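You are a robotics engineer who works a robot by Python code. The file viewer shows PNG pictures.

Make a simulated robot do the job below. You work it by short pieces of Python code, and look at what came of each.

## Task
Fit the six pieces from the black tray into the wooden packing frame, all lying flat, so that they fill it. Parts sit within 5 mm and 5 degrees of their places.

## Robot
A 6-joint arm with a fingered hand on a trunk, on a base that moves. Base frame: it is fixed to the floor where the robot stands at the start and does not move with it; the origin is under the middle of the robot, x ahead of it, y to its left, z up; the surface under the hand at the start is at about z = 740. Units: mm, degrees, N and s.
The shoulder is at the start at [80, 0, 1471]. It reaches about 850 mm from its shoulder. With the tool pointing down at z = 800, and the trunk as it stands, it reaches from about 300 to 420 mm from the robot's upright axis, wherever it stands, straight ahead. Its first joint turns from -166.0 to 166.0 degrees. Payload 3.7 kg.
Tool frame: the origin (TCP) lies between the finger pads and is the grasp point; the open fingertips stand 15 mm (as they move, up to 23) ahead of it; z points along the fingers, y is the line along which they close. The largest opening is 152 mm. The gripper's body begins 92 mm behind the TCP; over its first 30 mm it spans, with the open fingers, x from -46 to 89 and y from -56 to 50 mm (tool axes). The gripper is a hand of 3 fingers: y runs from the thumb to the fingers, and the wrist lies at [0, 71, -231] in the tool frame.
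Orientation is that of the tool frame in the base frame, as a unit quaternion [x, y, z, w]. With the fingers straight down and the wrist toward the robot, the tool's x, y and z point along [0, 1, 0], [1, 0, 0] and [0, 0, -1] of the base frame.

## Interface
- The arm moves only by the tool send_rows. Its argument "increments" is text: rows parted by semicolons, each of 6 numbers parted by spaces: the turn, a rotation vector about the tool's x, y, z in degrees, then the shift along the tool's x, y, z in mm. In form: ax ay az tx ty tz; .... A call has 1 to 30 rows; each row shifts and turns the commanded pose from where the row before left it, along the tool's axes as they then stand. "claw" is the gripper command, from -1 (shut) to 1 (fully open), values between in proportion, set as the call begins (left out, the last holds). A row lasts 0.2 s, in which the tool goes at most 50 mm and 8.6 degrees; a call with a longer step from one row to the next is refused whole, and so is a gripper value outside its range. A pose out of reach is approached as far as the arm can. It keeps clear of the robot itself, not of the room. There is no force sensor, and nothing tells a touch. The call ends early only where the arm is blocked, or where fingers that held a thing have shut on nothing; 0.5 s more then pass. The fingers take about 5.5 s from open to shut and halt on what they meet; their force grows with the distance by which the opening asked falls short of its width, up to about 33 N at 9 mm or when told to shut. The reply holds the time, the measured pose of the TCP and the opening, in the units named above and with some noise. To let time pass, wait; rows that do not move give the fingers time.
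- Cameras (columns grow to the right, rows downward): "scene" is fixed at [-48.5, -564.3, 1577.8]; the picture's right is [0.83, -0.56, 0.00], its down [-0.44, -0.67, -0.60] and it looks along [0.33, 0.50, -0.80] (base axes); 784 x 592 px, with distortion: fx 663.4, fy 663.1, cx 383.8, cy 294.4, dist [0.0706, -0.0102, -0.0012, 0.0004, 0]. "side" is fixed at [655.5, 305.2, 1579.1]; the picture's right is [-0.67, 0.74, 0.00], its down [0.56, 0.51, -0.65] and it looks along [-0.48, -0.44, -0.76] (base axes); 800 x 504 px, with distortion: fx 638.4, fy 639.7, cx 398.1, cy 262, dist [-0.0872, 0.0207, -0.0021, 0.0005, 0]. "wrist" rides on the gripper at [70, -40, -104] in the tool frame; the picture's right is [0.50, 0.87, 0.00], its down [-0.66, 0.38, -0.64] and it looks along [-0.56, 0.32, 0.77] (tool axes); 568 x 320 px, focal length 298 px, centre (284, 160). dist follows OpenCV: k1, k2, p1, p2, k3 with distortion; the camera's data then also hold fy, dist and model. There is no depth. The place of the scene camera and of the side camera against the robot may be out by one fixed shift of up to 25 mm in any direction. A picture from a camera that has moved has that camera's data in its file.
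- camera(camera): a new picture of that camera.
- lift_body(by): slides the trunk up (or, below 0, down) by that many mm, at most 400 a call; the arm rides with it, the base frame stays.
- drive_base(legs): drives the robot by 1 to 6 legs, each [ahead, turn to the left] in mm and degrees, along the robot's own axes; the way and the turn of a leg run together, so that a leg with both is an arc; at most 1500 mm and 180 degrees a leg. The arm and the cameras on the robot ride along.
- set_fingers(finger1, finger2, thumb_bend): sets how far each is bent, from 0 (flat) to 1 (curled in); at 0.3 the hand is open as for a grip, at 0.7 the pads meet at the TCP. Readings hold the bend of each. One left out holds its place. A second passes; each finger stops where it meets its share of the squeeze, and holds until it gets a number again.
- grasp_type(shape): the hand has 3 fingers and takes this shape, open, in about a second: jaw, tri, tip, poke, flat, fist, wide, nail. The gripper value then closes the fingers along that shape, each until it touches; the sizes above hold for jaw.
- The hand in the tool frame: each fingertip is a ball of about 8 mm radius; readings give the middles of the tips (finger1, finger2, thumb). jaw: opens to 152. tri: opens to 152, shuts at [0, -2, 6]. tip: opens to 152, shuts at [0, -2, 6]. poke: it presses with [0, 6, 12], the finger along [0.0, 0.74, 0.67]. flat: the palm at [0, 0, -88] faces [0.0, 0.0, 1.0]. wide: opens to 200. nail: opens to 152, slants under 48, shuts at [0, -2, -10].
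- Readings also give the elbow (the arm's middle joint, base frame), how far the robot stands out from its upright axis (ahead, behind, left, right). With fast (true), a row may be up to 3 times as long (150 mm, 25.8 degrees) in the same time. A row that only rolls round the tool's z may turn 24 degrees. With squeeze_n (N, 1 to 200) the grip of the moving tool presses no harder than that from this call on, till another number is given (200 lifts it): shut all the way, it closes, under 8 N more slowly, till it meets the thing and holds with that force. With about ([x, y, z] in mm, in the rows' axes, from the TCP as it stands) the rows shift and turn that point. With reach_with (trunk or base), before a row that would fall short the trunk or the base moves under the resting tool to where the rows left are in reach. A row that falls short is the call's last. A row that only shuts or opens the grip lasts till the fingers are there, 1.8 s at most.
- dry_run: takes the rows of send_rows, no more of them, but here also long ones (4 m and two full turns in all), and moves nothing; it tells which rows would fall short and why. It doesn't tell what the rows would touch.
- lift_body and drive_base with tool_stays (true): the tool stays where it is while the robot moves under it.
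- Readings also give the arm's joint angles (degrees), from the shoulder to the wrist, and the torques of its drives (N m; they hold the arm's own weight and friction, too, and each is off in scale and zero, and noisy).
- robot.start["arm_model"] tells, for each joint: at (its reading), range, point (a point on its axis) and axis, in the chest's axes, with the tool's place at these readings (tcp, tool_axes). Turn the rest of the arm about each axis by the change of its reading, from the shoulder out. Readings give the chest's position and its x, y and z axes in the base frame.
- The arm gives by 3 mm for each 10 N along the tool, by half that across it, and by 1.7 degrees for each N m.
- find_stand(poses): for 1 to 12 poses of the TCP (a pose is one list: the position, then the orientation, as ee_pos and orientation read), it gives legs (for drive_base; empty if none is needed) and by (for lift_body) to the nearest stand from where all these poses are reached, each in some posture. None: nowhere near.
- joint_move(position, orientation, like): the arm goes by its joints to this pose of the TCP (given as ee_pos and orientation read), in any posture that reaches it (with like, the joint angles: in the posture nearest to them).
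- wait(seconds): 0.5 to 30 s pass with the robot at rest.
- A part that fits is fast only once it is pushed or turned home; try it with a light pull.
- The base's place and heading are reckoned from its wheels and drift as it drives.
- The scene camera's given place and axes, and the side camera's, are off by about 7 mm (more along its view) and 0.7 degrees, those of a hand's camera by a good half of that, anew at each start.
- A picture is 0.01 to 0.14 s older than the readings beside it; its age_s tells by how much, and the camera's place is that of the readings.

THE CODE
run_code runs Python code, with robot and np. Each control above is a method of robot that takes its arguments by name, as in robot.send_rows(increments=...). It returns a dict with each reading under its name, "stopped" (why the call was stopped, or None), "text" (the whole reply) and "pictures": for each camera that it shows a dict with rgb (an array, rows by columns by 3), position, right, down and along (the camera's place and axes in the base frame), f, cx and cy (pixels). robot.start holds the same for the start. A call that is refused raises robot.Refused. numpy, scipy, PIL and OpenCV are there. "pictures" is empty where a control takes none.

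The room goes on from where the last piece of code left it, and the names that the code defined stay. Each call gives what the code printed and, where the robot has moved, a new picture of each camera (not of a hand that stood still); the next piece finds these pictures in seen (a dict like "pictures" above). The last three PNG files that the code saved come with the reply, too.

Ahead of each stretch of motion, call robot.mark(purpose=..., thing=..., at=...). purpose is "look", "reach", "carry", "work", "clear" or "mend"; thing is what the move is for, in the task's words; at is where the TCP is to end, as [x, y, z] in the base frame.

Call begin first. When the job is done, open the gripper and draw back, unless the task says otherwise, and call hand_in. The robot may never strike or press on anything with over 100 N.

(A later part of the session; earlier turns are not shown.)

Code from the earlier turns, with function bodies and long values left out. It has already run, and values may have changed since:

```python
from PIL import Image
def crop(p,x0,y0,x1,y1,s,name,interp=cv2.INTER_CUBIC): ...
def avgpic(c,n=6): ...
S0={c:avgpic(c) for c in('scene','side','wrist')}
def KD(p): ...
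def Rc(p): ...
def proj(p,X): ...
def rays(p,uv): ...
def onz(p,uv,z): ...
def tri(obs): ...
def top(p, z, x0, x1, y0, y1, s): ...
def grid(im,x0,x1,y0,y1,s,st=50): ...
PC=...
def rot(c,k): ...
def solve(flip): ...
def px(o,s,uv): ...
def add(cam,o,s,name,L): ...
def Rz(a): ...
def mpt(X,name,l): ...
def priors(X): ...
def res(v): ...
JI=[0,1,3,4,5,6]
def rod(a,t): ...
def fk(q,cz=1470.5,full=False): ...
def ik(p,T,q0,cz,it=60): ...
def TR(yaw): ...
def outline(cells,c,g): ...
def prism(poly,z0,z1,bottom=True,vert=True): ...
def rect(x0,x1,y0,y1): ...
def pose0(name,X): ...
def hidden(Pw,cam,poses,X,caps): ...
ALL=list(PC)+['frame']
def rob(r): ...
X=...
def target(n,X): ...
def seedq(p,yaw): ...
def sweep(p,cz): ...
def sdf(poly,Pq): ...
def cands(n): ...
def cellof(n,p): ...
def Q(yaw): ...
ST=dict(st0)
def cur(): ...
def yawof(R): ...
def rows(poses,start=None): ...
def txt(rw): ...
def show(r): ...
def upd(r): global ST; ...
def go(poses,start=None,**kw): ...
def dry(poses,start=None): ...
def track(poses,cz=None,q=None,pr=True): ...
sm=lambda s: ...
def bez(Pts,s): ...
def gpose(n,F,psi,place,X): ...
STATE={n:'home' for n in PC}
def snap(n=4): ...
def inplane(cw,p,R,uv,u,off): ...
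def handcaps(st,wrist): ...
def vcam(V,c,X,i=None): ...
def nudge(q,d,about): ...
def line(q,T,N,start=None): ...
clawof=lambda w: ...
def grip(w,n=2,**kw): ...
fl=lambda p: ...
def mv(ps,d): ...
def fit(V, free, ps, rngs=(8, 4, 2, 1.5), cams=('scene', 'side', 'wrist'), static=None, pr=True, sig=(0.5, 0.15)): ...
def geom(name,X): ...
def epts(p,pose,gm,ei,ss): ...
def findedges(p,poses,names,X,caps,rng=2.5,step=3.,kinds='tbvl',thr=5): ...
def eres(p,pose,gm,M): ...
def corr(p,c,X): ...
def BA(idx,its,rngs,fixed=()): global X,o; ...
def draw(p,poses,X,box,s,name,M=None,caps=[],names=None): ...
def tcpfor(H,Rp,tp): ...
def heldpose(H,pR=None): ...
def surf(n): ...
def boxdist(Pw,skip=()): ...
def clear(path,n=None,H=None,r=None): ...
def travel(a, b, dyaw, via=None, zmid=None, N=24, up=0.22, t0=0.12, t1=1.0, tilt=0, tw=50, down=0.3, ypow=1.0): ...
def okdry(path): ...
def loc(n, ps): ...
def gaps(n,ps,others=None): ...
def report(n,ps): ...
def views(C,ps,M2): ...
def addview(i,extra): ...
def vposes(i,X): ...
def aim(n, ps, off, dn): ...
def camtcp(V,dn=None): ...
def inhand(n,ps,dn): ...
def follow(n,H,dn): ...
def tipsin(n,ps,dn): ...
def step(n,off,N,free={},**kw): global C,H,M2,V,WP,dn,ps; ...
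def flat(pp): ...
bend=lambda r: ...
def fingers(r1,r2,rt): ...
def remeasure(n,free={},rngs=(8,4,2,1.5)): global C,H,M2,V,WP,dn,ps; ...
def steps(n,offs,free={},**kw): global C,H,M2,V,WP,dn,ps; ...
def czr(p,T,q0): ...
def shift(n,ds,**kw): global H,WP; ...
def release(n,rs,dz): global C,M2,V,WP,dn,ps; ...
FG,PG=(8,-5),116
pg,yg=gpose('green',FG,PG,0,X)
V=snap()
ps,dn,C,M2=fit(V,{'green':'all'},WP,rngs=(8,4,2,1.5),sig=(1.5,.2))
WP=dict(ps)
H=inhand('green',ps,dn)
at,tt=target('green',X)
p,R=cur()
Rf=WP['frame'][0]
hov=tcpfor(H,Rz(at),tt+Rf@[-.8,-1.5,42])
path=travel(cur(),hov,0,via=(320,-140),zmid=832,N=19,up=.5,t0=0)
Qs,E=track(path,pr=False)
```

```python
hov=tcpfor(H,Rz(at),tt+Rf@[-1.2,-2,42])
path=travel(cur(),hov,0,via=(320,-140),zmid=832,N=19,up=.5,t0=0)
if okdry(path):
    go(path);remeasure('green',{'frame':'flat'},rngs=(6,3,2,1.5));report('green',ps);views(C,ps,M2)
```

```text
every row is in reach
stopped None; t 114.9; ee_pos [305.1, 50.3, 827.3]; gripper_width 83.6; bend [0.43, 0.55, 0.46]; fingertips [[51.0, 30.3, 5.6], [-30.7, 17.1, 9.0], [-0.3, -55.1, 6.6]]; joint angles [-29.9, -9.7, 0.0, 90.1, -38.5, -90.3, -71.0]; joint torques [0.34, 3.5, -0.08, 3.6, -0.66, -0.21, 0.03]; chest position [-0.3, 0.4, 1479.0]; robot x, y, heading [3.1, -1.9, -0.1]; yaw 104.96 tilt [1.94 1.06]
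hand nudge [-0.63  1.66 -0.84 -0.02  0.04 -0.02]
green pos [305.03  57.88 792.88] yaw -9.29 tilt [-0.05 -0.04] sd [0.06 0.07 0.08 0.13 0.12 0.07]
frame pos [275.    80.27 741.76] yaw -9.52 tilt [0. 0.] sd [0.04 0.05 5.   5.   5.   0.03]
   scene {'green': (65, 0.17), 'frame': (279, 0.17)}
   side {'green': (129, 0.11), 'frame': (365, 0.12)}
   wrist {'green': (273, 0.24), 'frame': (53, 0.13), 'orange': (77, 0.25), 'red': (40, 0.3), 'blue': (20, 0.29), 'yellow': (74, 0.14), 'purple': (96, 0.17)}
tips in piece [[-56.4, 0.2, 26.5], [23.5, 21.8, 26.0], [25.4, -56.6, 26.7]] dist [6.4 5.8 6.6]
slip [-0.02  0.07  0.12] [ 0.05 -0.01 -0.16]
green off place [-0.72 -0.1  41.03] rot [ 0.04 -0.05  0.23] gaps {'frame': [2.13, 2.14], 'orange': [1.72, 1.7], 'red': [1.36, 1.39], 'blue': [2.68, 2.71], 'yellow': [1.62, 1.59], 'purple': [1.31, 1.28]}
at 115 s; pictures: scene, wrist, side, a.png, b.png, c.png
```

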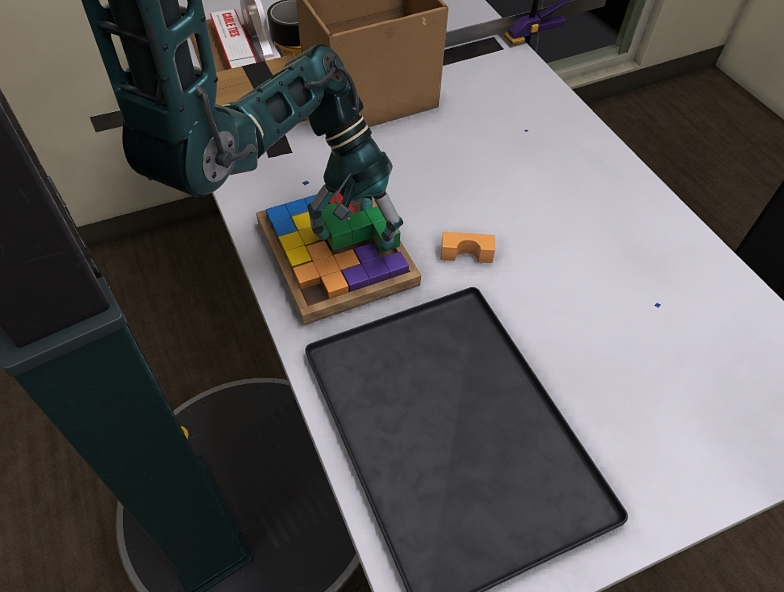

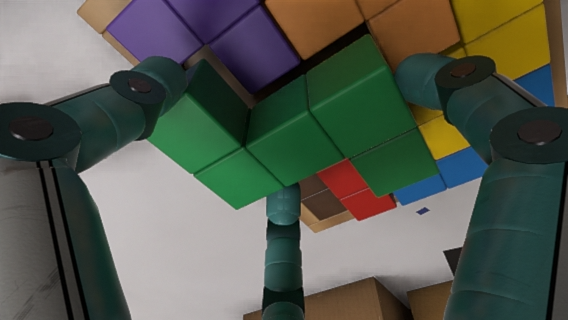

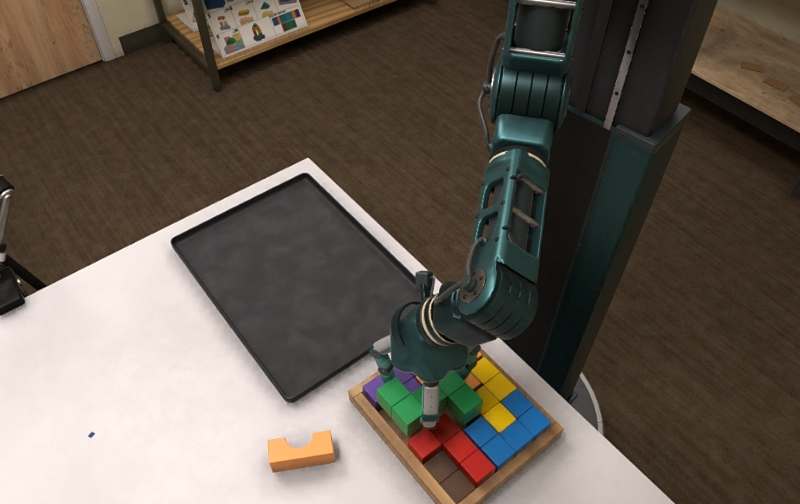

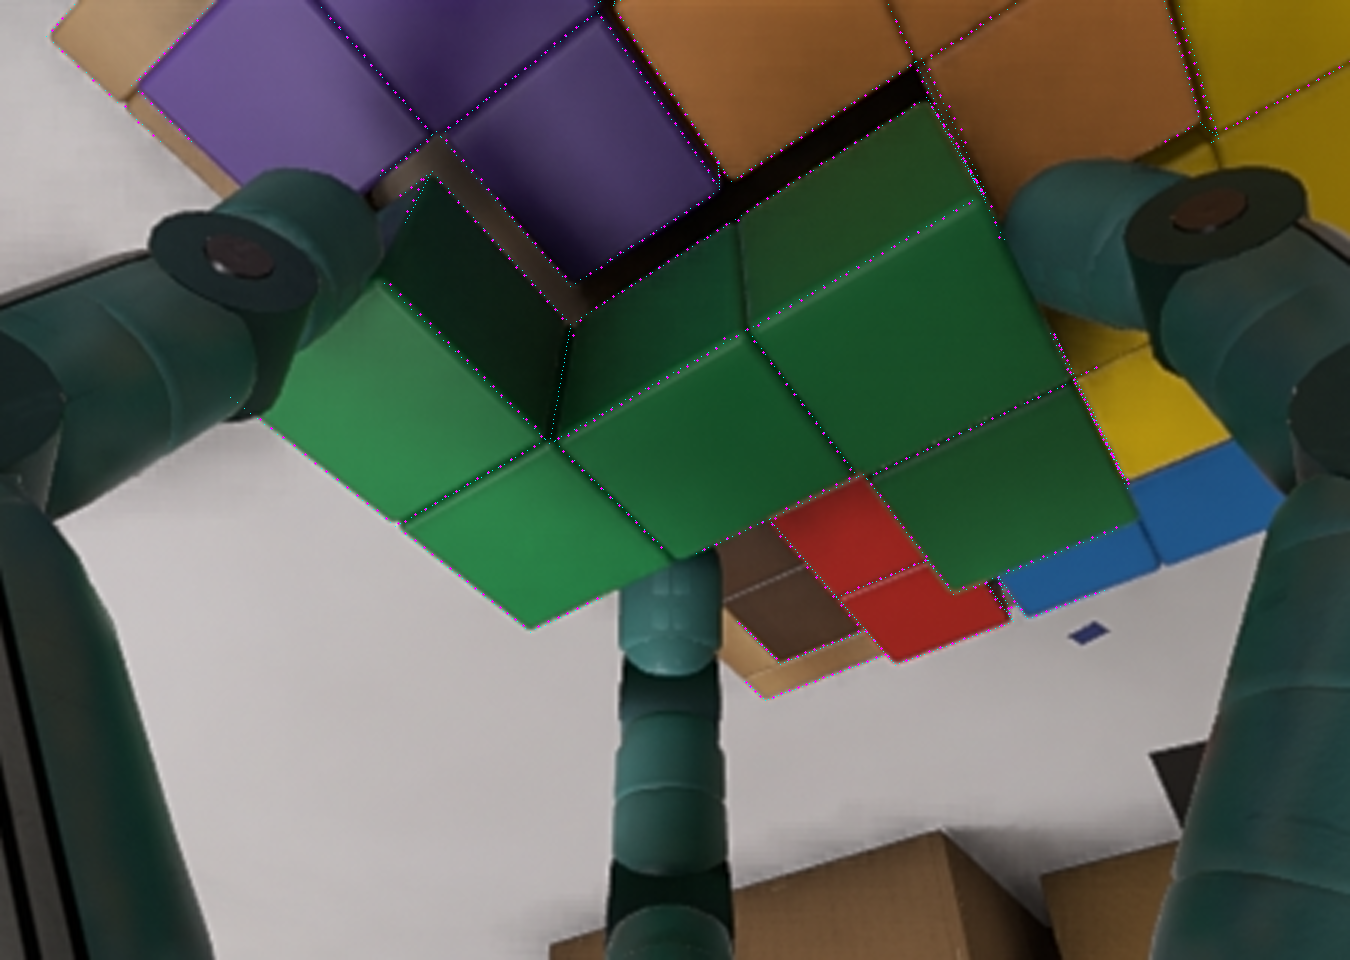

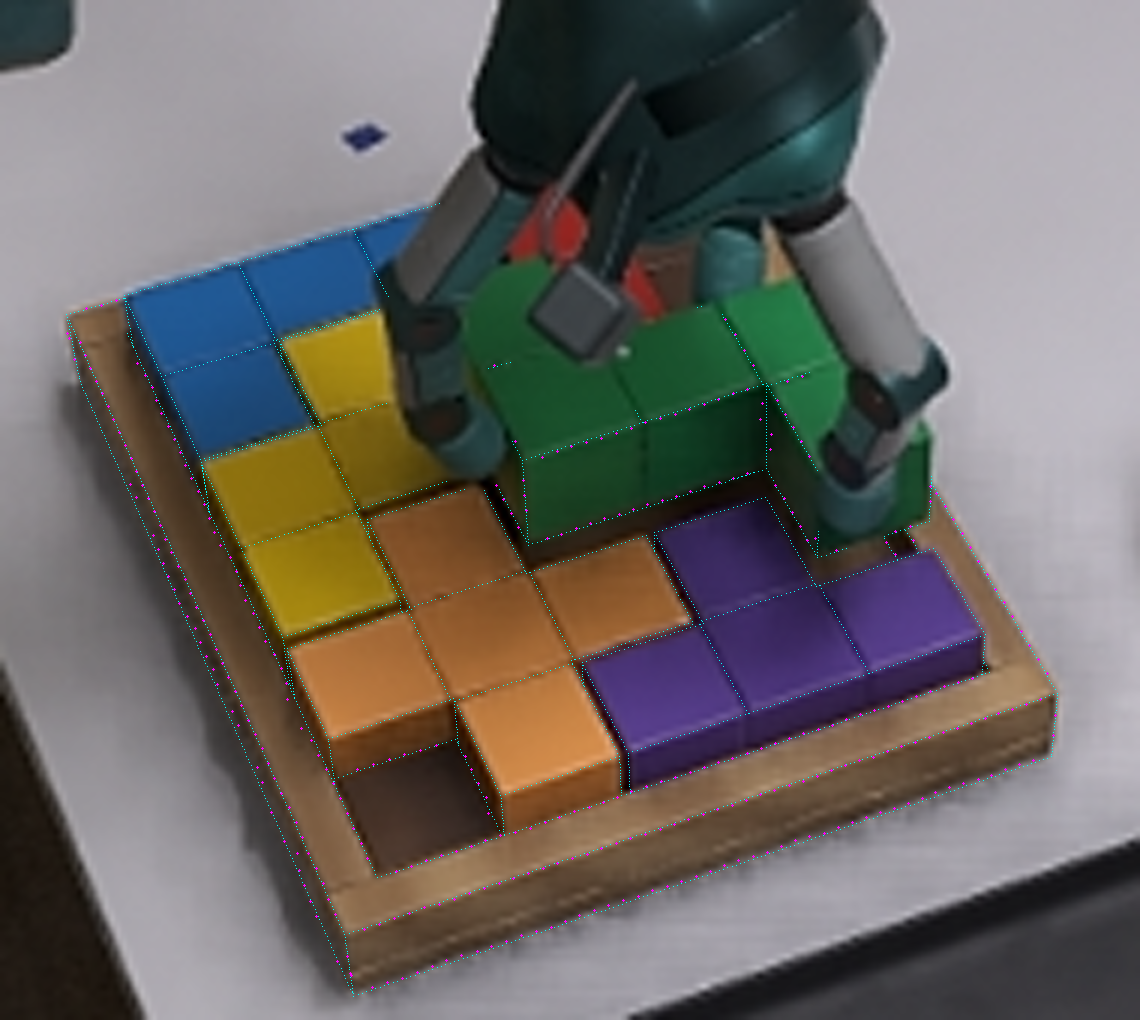

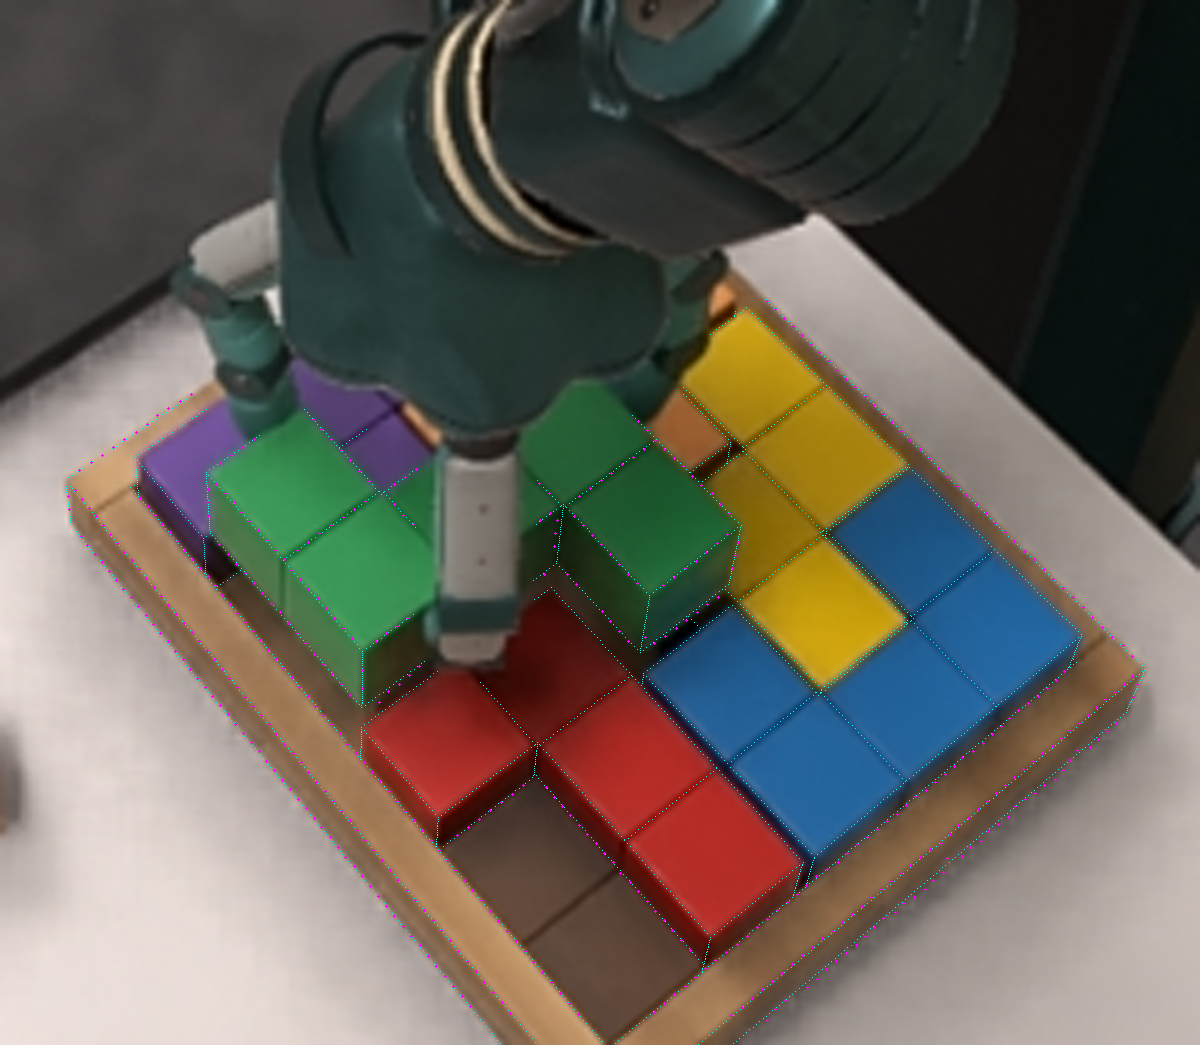

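```python
shift('green',[(.2,-.2,-2.5),(.3,-.3,-7),(.3,-.3,-12),(.3,-.3,-17.5),(.3,-.3,-20.5)])
g=gaps('green',ps);d,a_=loc('green',ps)
if min(min(v) for v in g.values())>.6 and np.abs(a_).max()<.8:
    dx,dy=(-.35-d[0])*.7,(-.5-d[1])*.7
    shift('green',[(dx,dy,-2.3),(dx,dy,16-d[2])])
draw(C['wrist'],ps,X,(60,0,510,320),3,'a.png',M2['wrist'],handcaps(ST,1));
```

```text
stopped None; t 116.2; ee_pos [304.2, 49.3, 806.0]; gripper_width 83.6; bend [0.43, 0.55, 0.46]; fingertips [[51.0, 30.3, 5.6], [-30.7, 17.1, 9.0], [-0.3, -55.1, 6.6]]; joint angles [-29.8, -8.6, 0.0, 84.4, -38.6, -86.7, -68.2]; joint torques [-0.21, 3.33, 0.12, 3.87, -0.62, -0.22, 0.05]; chest position [-0.2, 0.5, 1479.0]; robot x, y, heading [3.1, -1.9, -0.1]; yaw 104.96 tilt [1.94 1.06]
hand nudge [ 0.    0.9  -0.05 -0.06 -0.04 -0.02]
green pos [304.89  57.35 772.56] yaw -9.30 tilt [ 0.02 -0.03] sd [0.05 0.07 0.08 0.14 0.13 0.08]
frame pos [274.99  80.27 741.76] yaw -9.53 tilt [0. 0.] sd [0.04 0.05 5.   5.   5.   0.03]
   scene {'green': (32, 0.27), 'frame': (276, 0.18)}
   side {'green': (109, 0.1), 'frame': (360, 0.12)}
   wrist {'green': (214, 0.29), 'frame': (52, 0.12), 'orange': (92, 0.21), 'red': (69, 0.3), 'blue': (22, 0.19), 'yellow': (59, 0.31), 'purple': (114, 0.28)}
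tips in piece [[-56.5, 0.2, 26.4], [23.5, 21.8, 26.0], [25.4, -56.6, 26.8]] dist [6.5 5.8 6.6]
slip [-0.01  0.02 -0.03] [-0.07  0.04 -0.01]
green off place [-0.76 -0.64 20.71] rot [0.03 0.02 0.23] gaps {'frame': [2.17, 2.16], 'orange': [1.66, 1.67], 'red': [1.92, 1.93], 'blue': [3.23, 3.25], 'yellow': [1.57, 1.58], 'purple': [1.25, 1.27]}
stopped None; t 116.9; ee_pos [304.0, 48.6, 802.8]; gripper_width 83.6; bend [0.43, 0.55, 0.46]; fingertips [[51.0, 30.3, 5.6], [-30.7, 17.1, 9.0], [-0.3, -55.1, 6.6]]; joint angles [-29.7, -8.5, 0.0, 83.3, -38.6, -85.8, -67.7]; joint torques [0.05, 2.71, -0.02, 3.8, -0.62, -0.19, 0.06]; chest position [-0.2, 0.5, 1479.0]; robot x, y, heading [3.1, -1.9, -0.1]; yaw 104.96 tilt [1.94 1.06]
hand nudge [ 1.37  0.19 -0.7  -0.08 -0.01  0.03]
green pos [304.59  56.8  768.4 ] yaw -9.25 tilt [ 0.03 -0.05] sd [0.05 0.07 0.08 0.14 0.13 0.08]
frame pos [275.    80.25 741.76] yaw -9.53 tilt [0. 0.] sd [0.04 0.04 5.   5.   5.   0.03]
   scene {'green': (32, 0.21), 'frame': (276, 0.18)}
   side {'green': (107, 0.1), 'frame': (359, 0.11)}
   wrist {'green': (212, 0.29), 'frame': (56, 0.08), 'orange': (97, 0.25), 'red': (74, 0.34), 'blue': (23, 0.19), 'yellow': (56, 0.61), 'purple': (117, 0.27)}
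tips in piece [[-56.5, 0.2, 26.4], [23.5, 21.8, 25.9], [25.4, -56.5, 26.8]] dist [6.5 5.8 6.5]
slip [ 0.01 -0.   -0.02] [-0.02 -0.    0.  ]
green off place [-0.97 -1.22 16.56] rot [0.05 0.03 0.28] gaps {'frame': [2.33, 2.32], 'orange': [1.36, 1.33], 'red': [2.47, 2.5], 'blue': [3.84, 3.86], 'yellow': [1.33, 1.35], 'purple': [1.07, 1.09]}
at 117 s; pictures: scene, wrist, side, a.png
```

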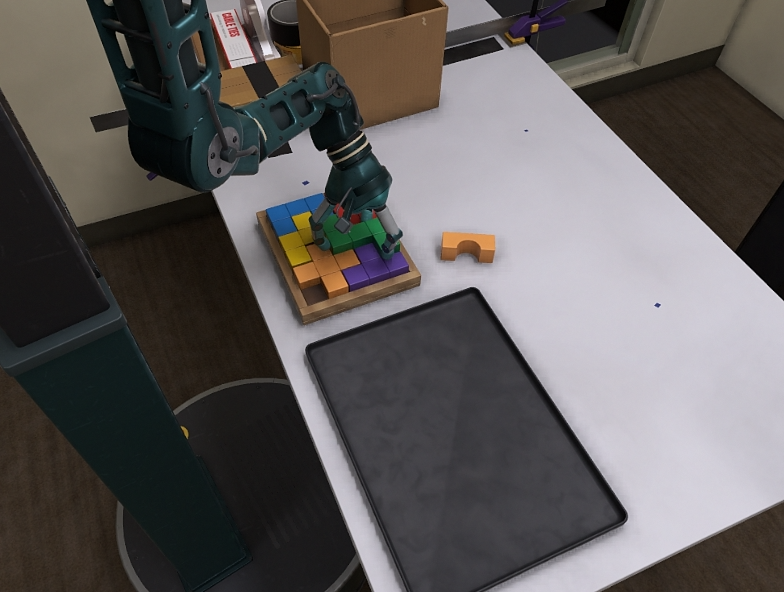

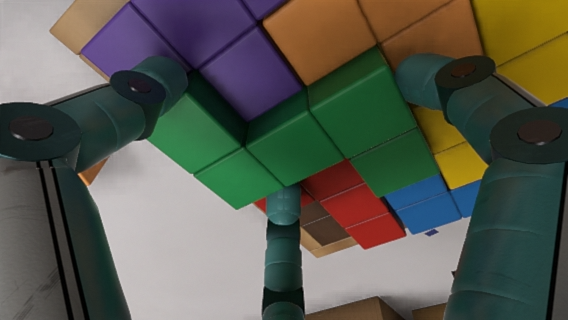

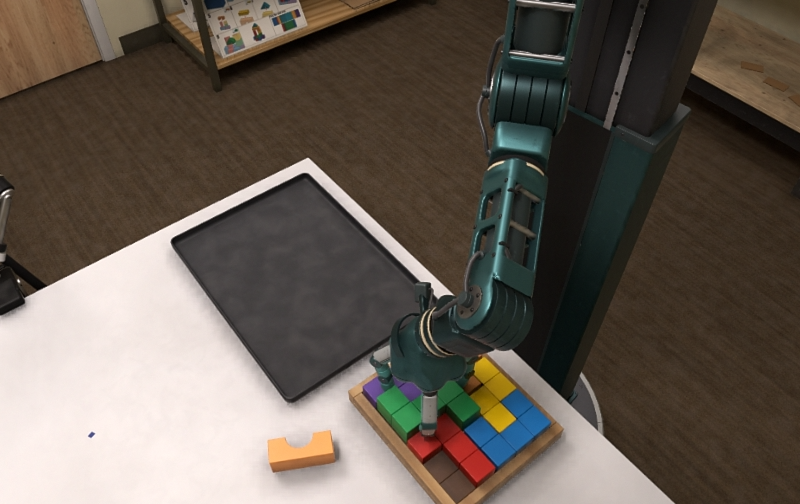

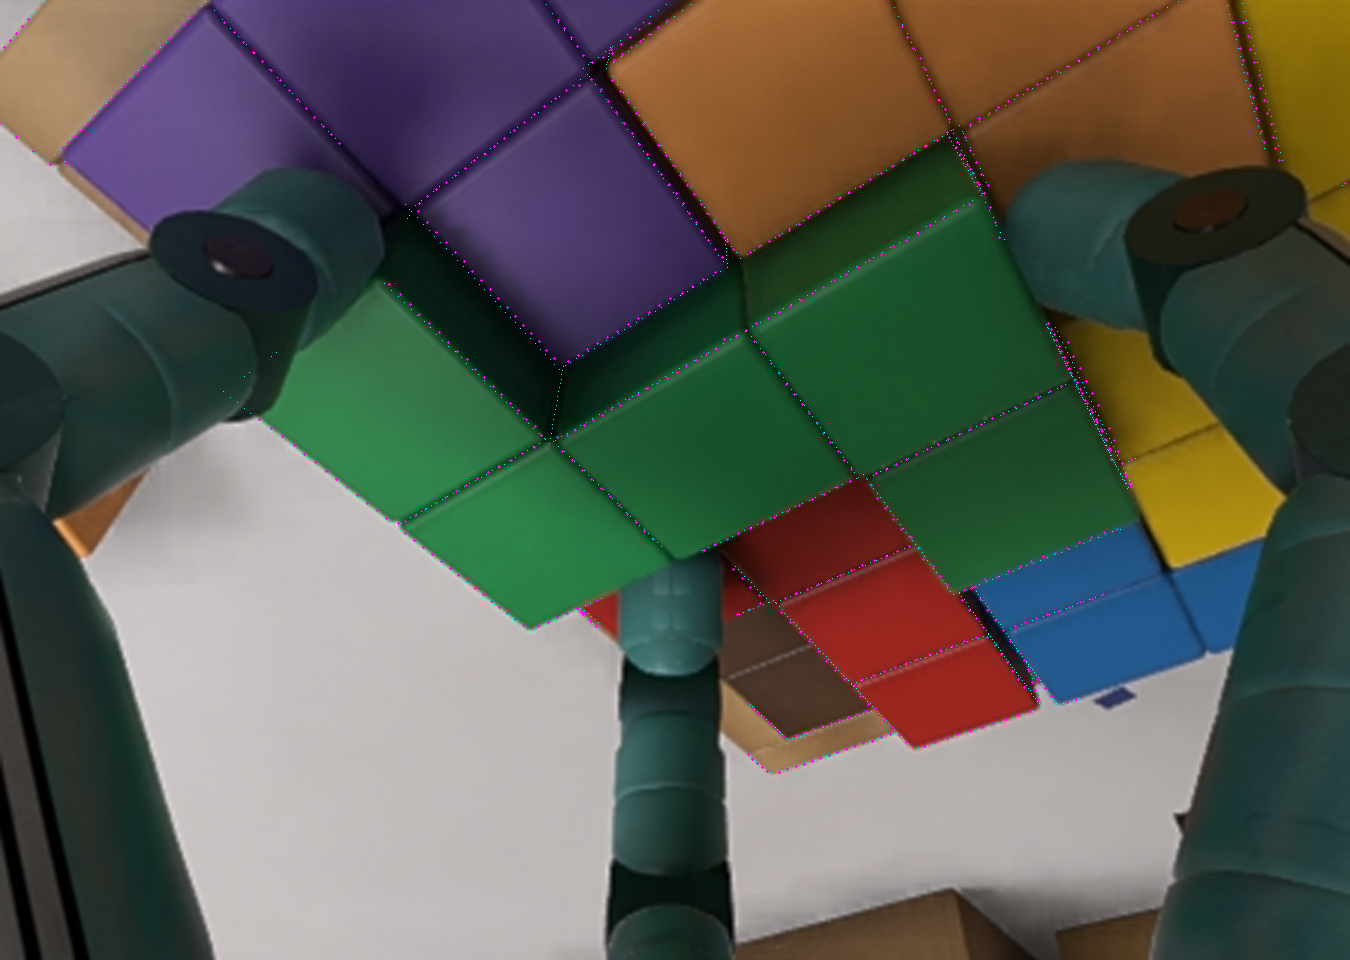

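```python
release('green',(66,42,60),16.4)
draw(C['wrist'],ps,X,(60,0,510,320),3,'a.png',M2['wrist'],handcaps(ST,1));
```

```text
stopped None; t 118.2; ee_pos [303.7, 48.6, 802.6]; gripper_width 97.6; bend [0.39, 0.52, 0.43]; fingertips [[59.3, 34.7, 6.7], [-37.7, 20.4, 6.5], [0.1, -61.6, 5.6]]; joint angles [-29.7, -8.4, 0.0, 83.1, -38.6, -85.8, -67.8]; joint torques [0.29, 3.55, -0.11, 3.56, -0.5, -0.16, 0.08]; chest position [-0.7, 0.4, 1479.1]; robot x, y, heading [3.1, -1.9, -0.1]; yaw 104.95 tilt [1.96 0.95]
hand nudge [ 1.39  0.07 -0.79  0.    0.08  0.12]
green pos [306.45  56.63 752.47] yaw -9.41 tilt [-0.3  0.3] sd [0.05 0.07 0.09 0.15 0.16 0.08]
frame pos [274.98  80.28 741.76] yaw -9.51 tilt [0. 0.] sd [0.04 0.04 5.   5.   5.   0.03]
   scene {'green': (43, 0.11), 'frame': (275, 0.18)}
   side {'green': (88, 0.16), 'frame': (359, 0.12)}
   wrist {'green': (227, 0.29), 'frame': (90, 0.07), 'orange': (118, 0.32), 'red': (122, 0.32), 'blue': (54, 0.21), 'yellow': (67, 0.25), 'purple': (125, 0.31)}
tips in piece [[-67.7, 0.1, 41.3], [26.5, 27.3, 44.3], [26.1, -63.0, 42.7]] dist [17.7 11.3 13. ]
green off place [ 0.91 -1.11  0.63] rot [-0.25 -0.34  0.09] gaps {'frame': [0.61, 0.72], 'orange': [1.65, 1.78], 'red': [1.32, 1.51], 'blue': [3.65, 3.51], 'yellow': [3.32, 3.13], 'purple': [1.67, 1.82]}
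at 118 s; pictures: scene, wrist, side, a.png
```

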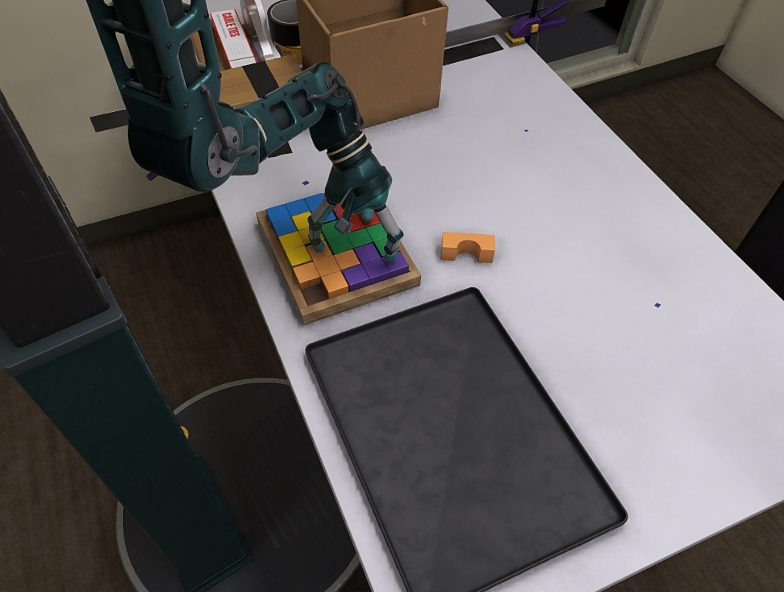

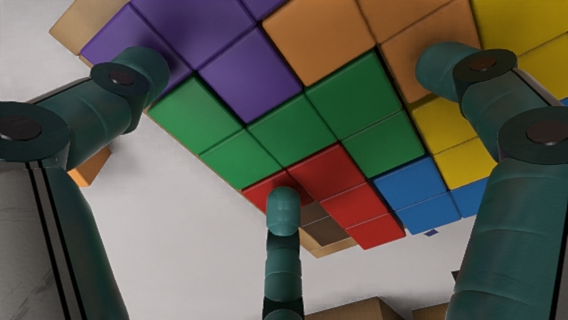

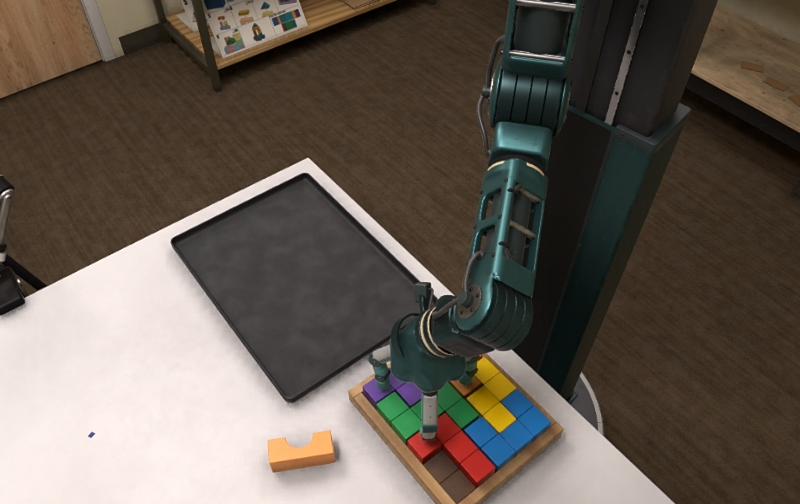

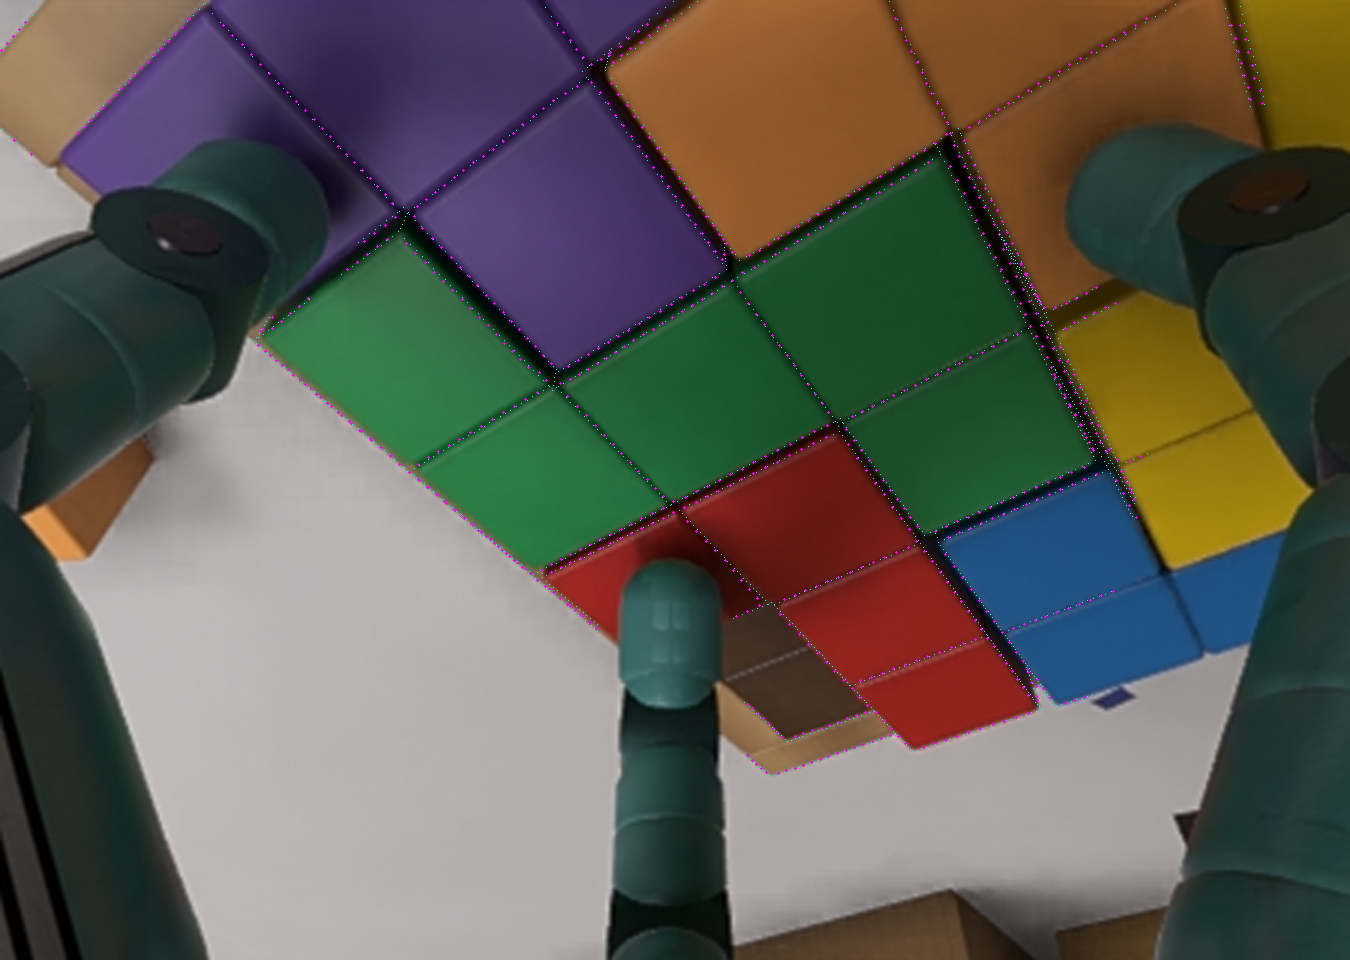

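```python
p,R=cur();b=np.array([335,10,905.]);N=10
path=[(np.r_[(p+(b-p)*sm((k-2)/(N-2)))[:2],p[2]+(b[2]-p[2])*sm(k/N)],R) for k in range(1,N+1)]
Qs,E=track(path,pr=False);print(Qs[-1].round(),E.max())
if okdry(path):
    robot.mark(purpose='clear',thing='wooden packing frame',at=fl(b))
    go(path[:3]);go(path[3:],start=path[2],claw=1)
    V=snap();ps,dn,C,M2=fit(V,{**{n:'all' for n in PC},'frame':'flat'},WP,rngs=(3,2,1.5),sig=(1.5,.2),pr=False)
    for n in PC: print(n,[a.round(1) for a in loc(n,ps)])
    print('frame',ps['frame'][1].round(1),'start',pose0('frame',X)[1].round(1))
    crop(V['S']['scene'],245,160,510,330,5,'a.png');crop(V['S']['side'],255,295,575,504,4,'b.png')
    Image.fromarray(np.clip(np.abs(V['S']['scene']['rgbf']-S0['scene']['rgbf'])*3,0,255).astype(np.uint8)).save('c.png')
```

```text
[-18. -10.   0. 107. -40. -96. -91.] 0.027296203931467193
every row is in reach
stopped None; t 119.2; ee_pos [305.5, 48.6, 824.6]; gripper_width 96.3; bend [0.39, 0.52, 0.43]; fingertips [[57.4, 32.4, 5.8], [-37.4, 21.3, 5.9], [0.1, -61.6, 5.6]]; joint angles [-29.4, -9.6, 0.0, 89.2, -38.6, -89.4, -71.0]; joint torques [-0.09, 3.08, 0.09, 3.4, -0.57, -0.26, 0.06]; chest position [-0.6, 0.3, 1479.0]; robot x, y, heading [3.1, -1.9, -0.1]; yaw 104.96 tilt [1.94 1.06]
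stopped None; t 121.0; ee_pos [337.6, 11.6, 903.9]; gripper_width 151.5; bend [0.3, 0.3, 0.3]; fingertips [[72.9, 42.2, 5.5], [-72.8, 41.3, 7.8], [0.2, -84.7, 5.2]]; joint angles [-18.1, -9.5, 0.0, 106.9, -39.8, -96.0, -90.9]; joint torques [-0.55, 3.66, -0.03, 3.8, -0.63, -0.07, 0.07]; chest position [-0.5, 0.4, 1479.0]; robot x, y, heading [3.1, -1.9, -0.1]; yaw 104.96 tilt [1.94 1.06]
orange [array([-0.8, -1. ,  0.2]), array([ 0.1, -0.1, -0.2])]
green [array([ 0.8, -0.6,  0.1]), array([ 0.2, -0.1,  0.1])]
red [array([ 0.9, -0. ,  0. ]), array([ 0.1, -0.2,  0. ])]
blue [array([-0.9,  0.9,  0.1]), array([0.3, 0.2, 0.1])]
yellow [array([-0.8,  1.7,  0.1]), array([0.2, 0. , 0.1])]
purple [array([-0.3, -1. , -0.1]), array([ 0.3, -0.2,  0. ])]
frame [275.   80.3 741.8] start [275.   80.2 741.8]
at 121 s; pictures: scene, wrist, side, a.png, b.png, c.png
```

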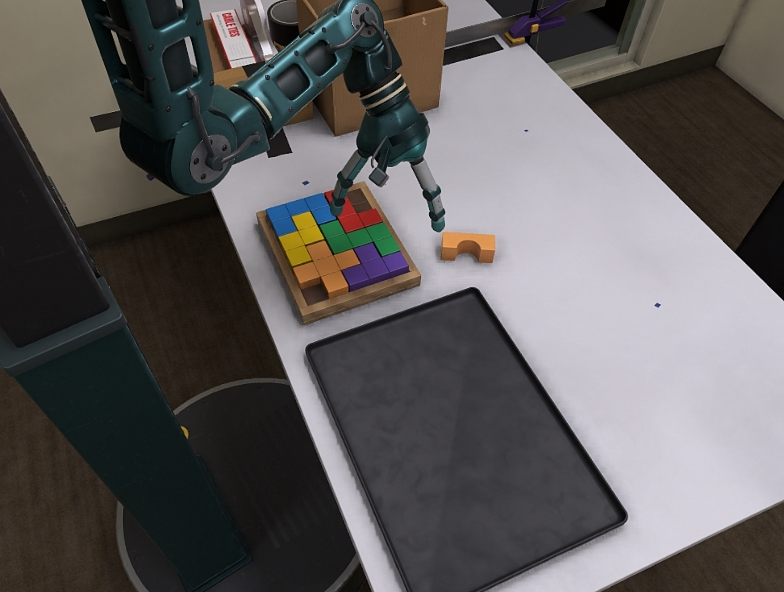

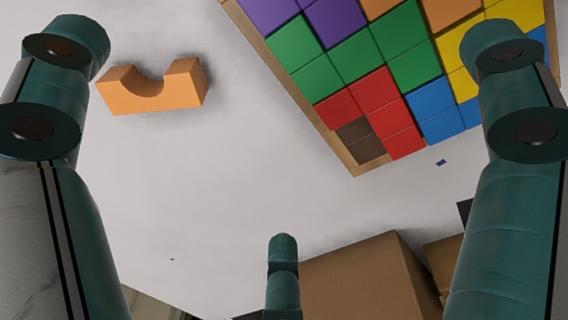

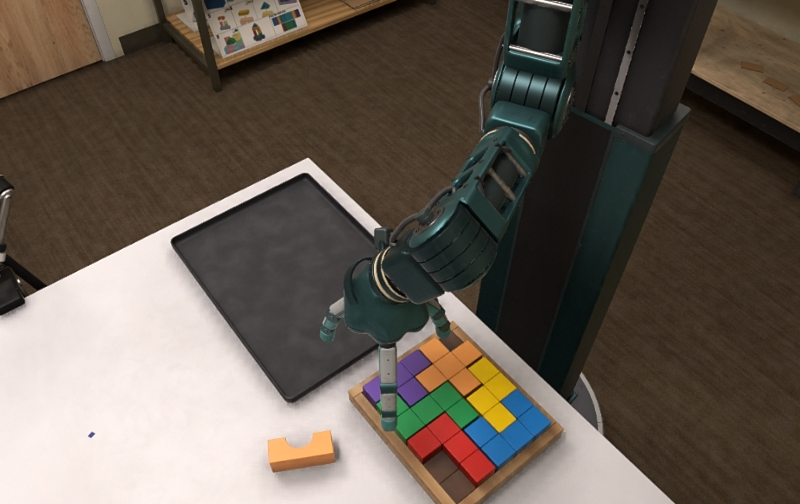

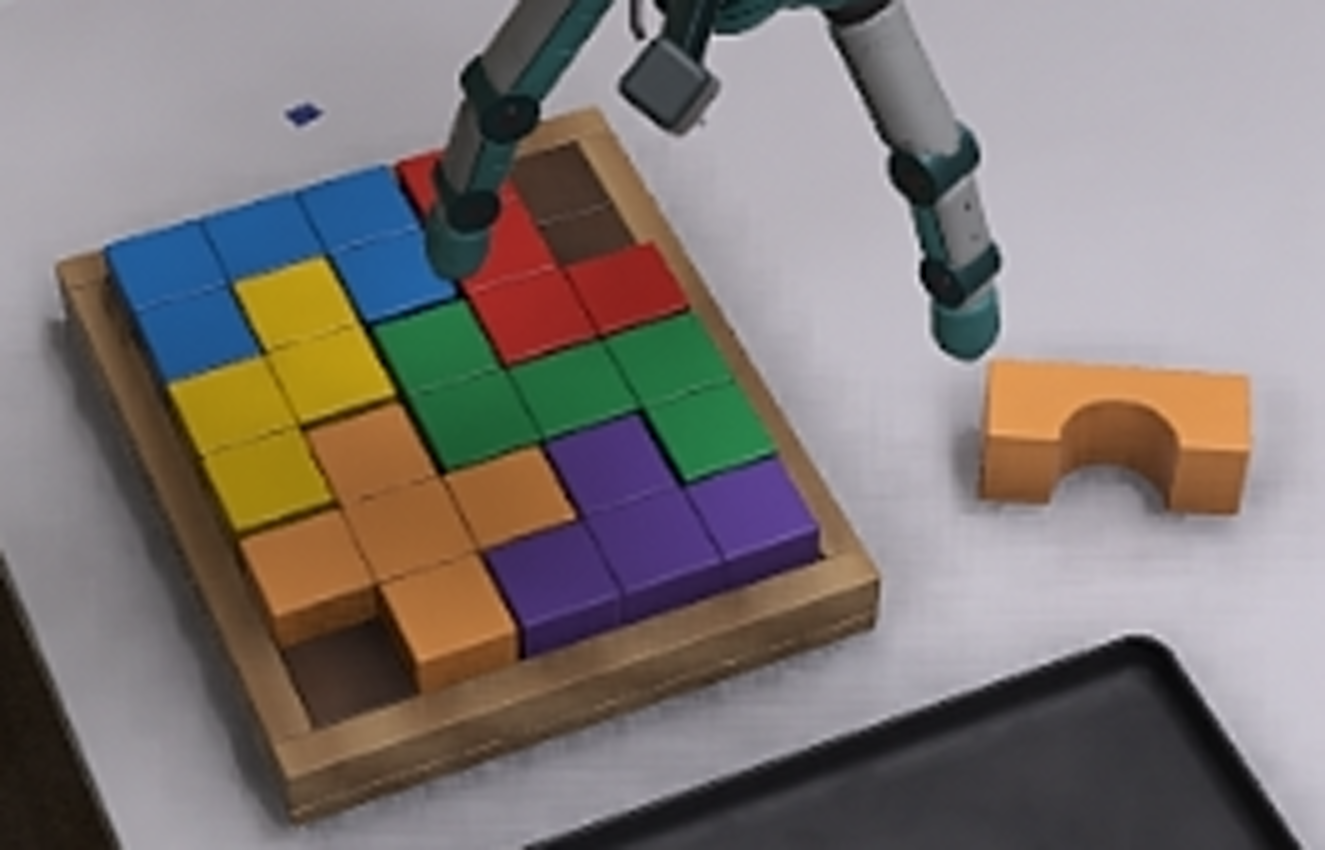

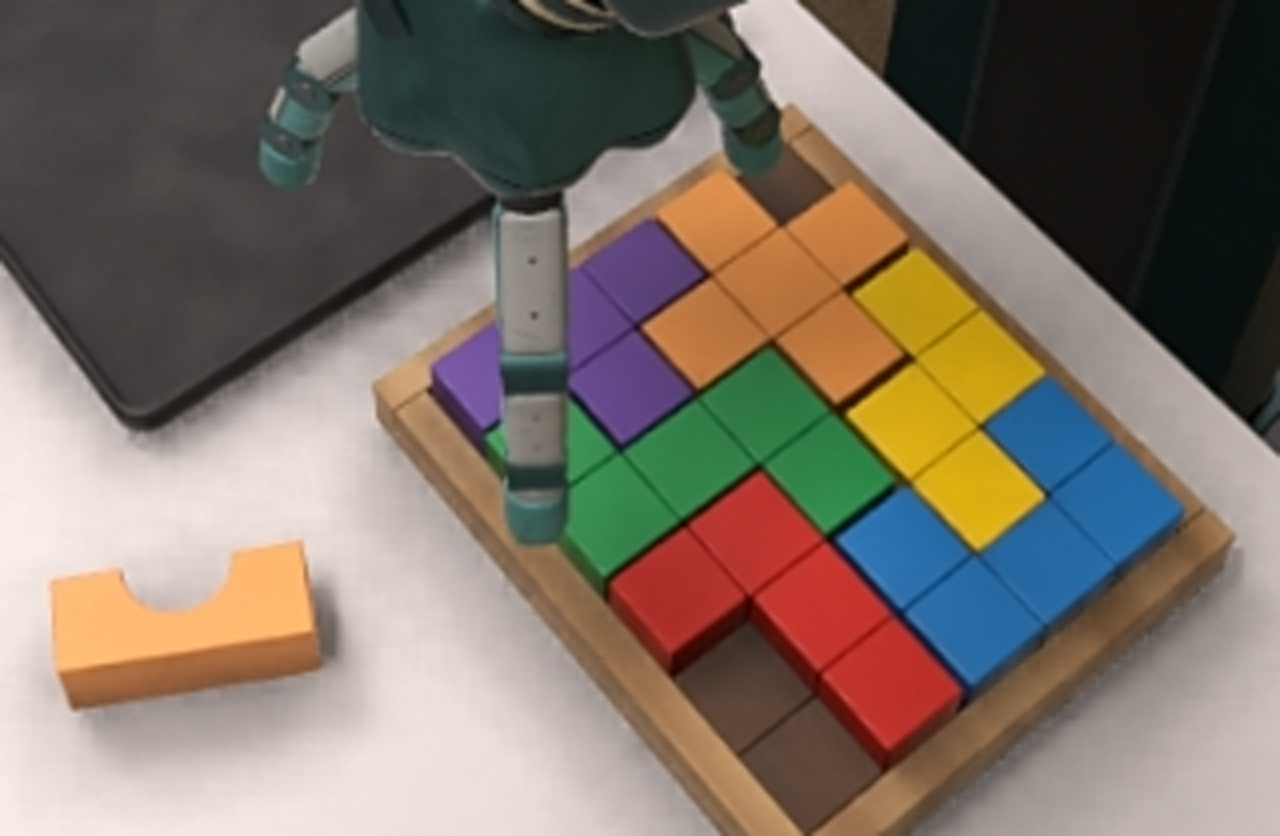

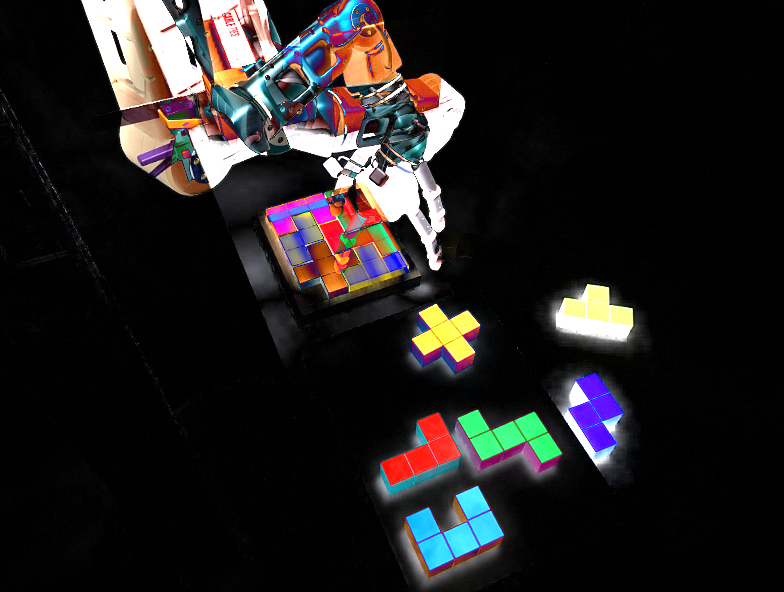

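Request:
hand_in()

```text
Handed in.
```

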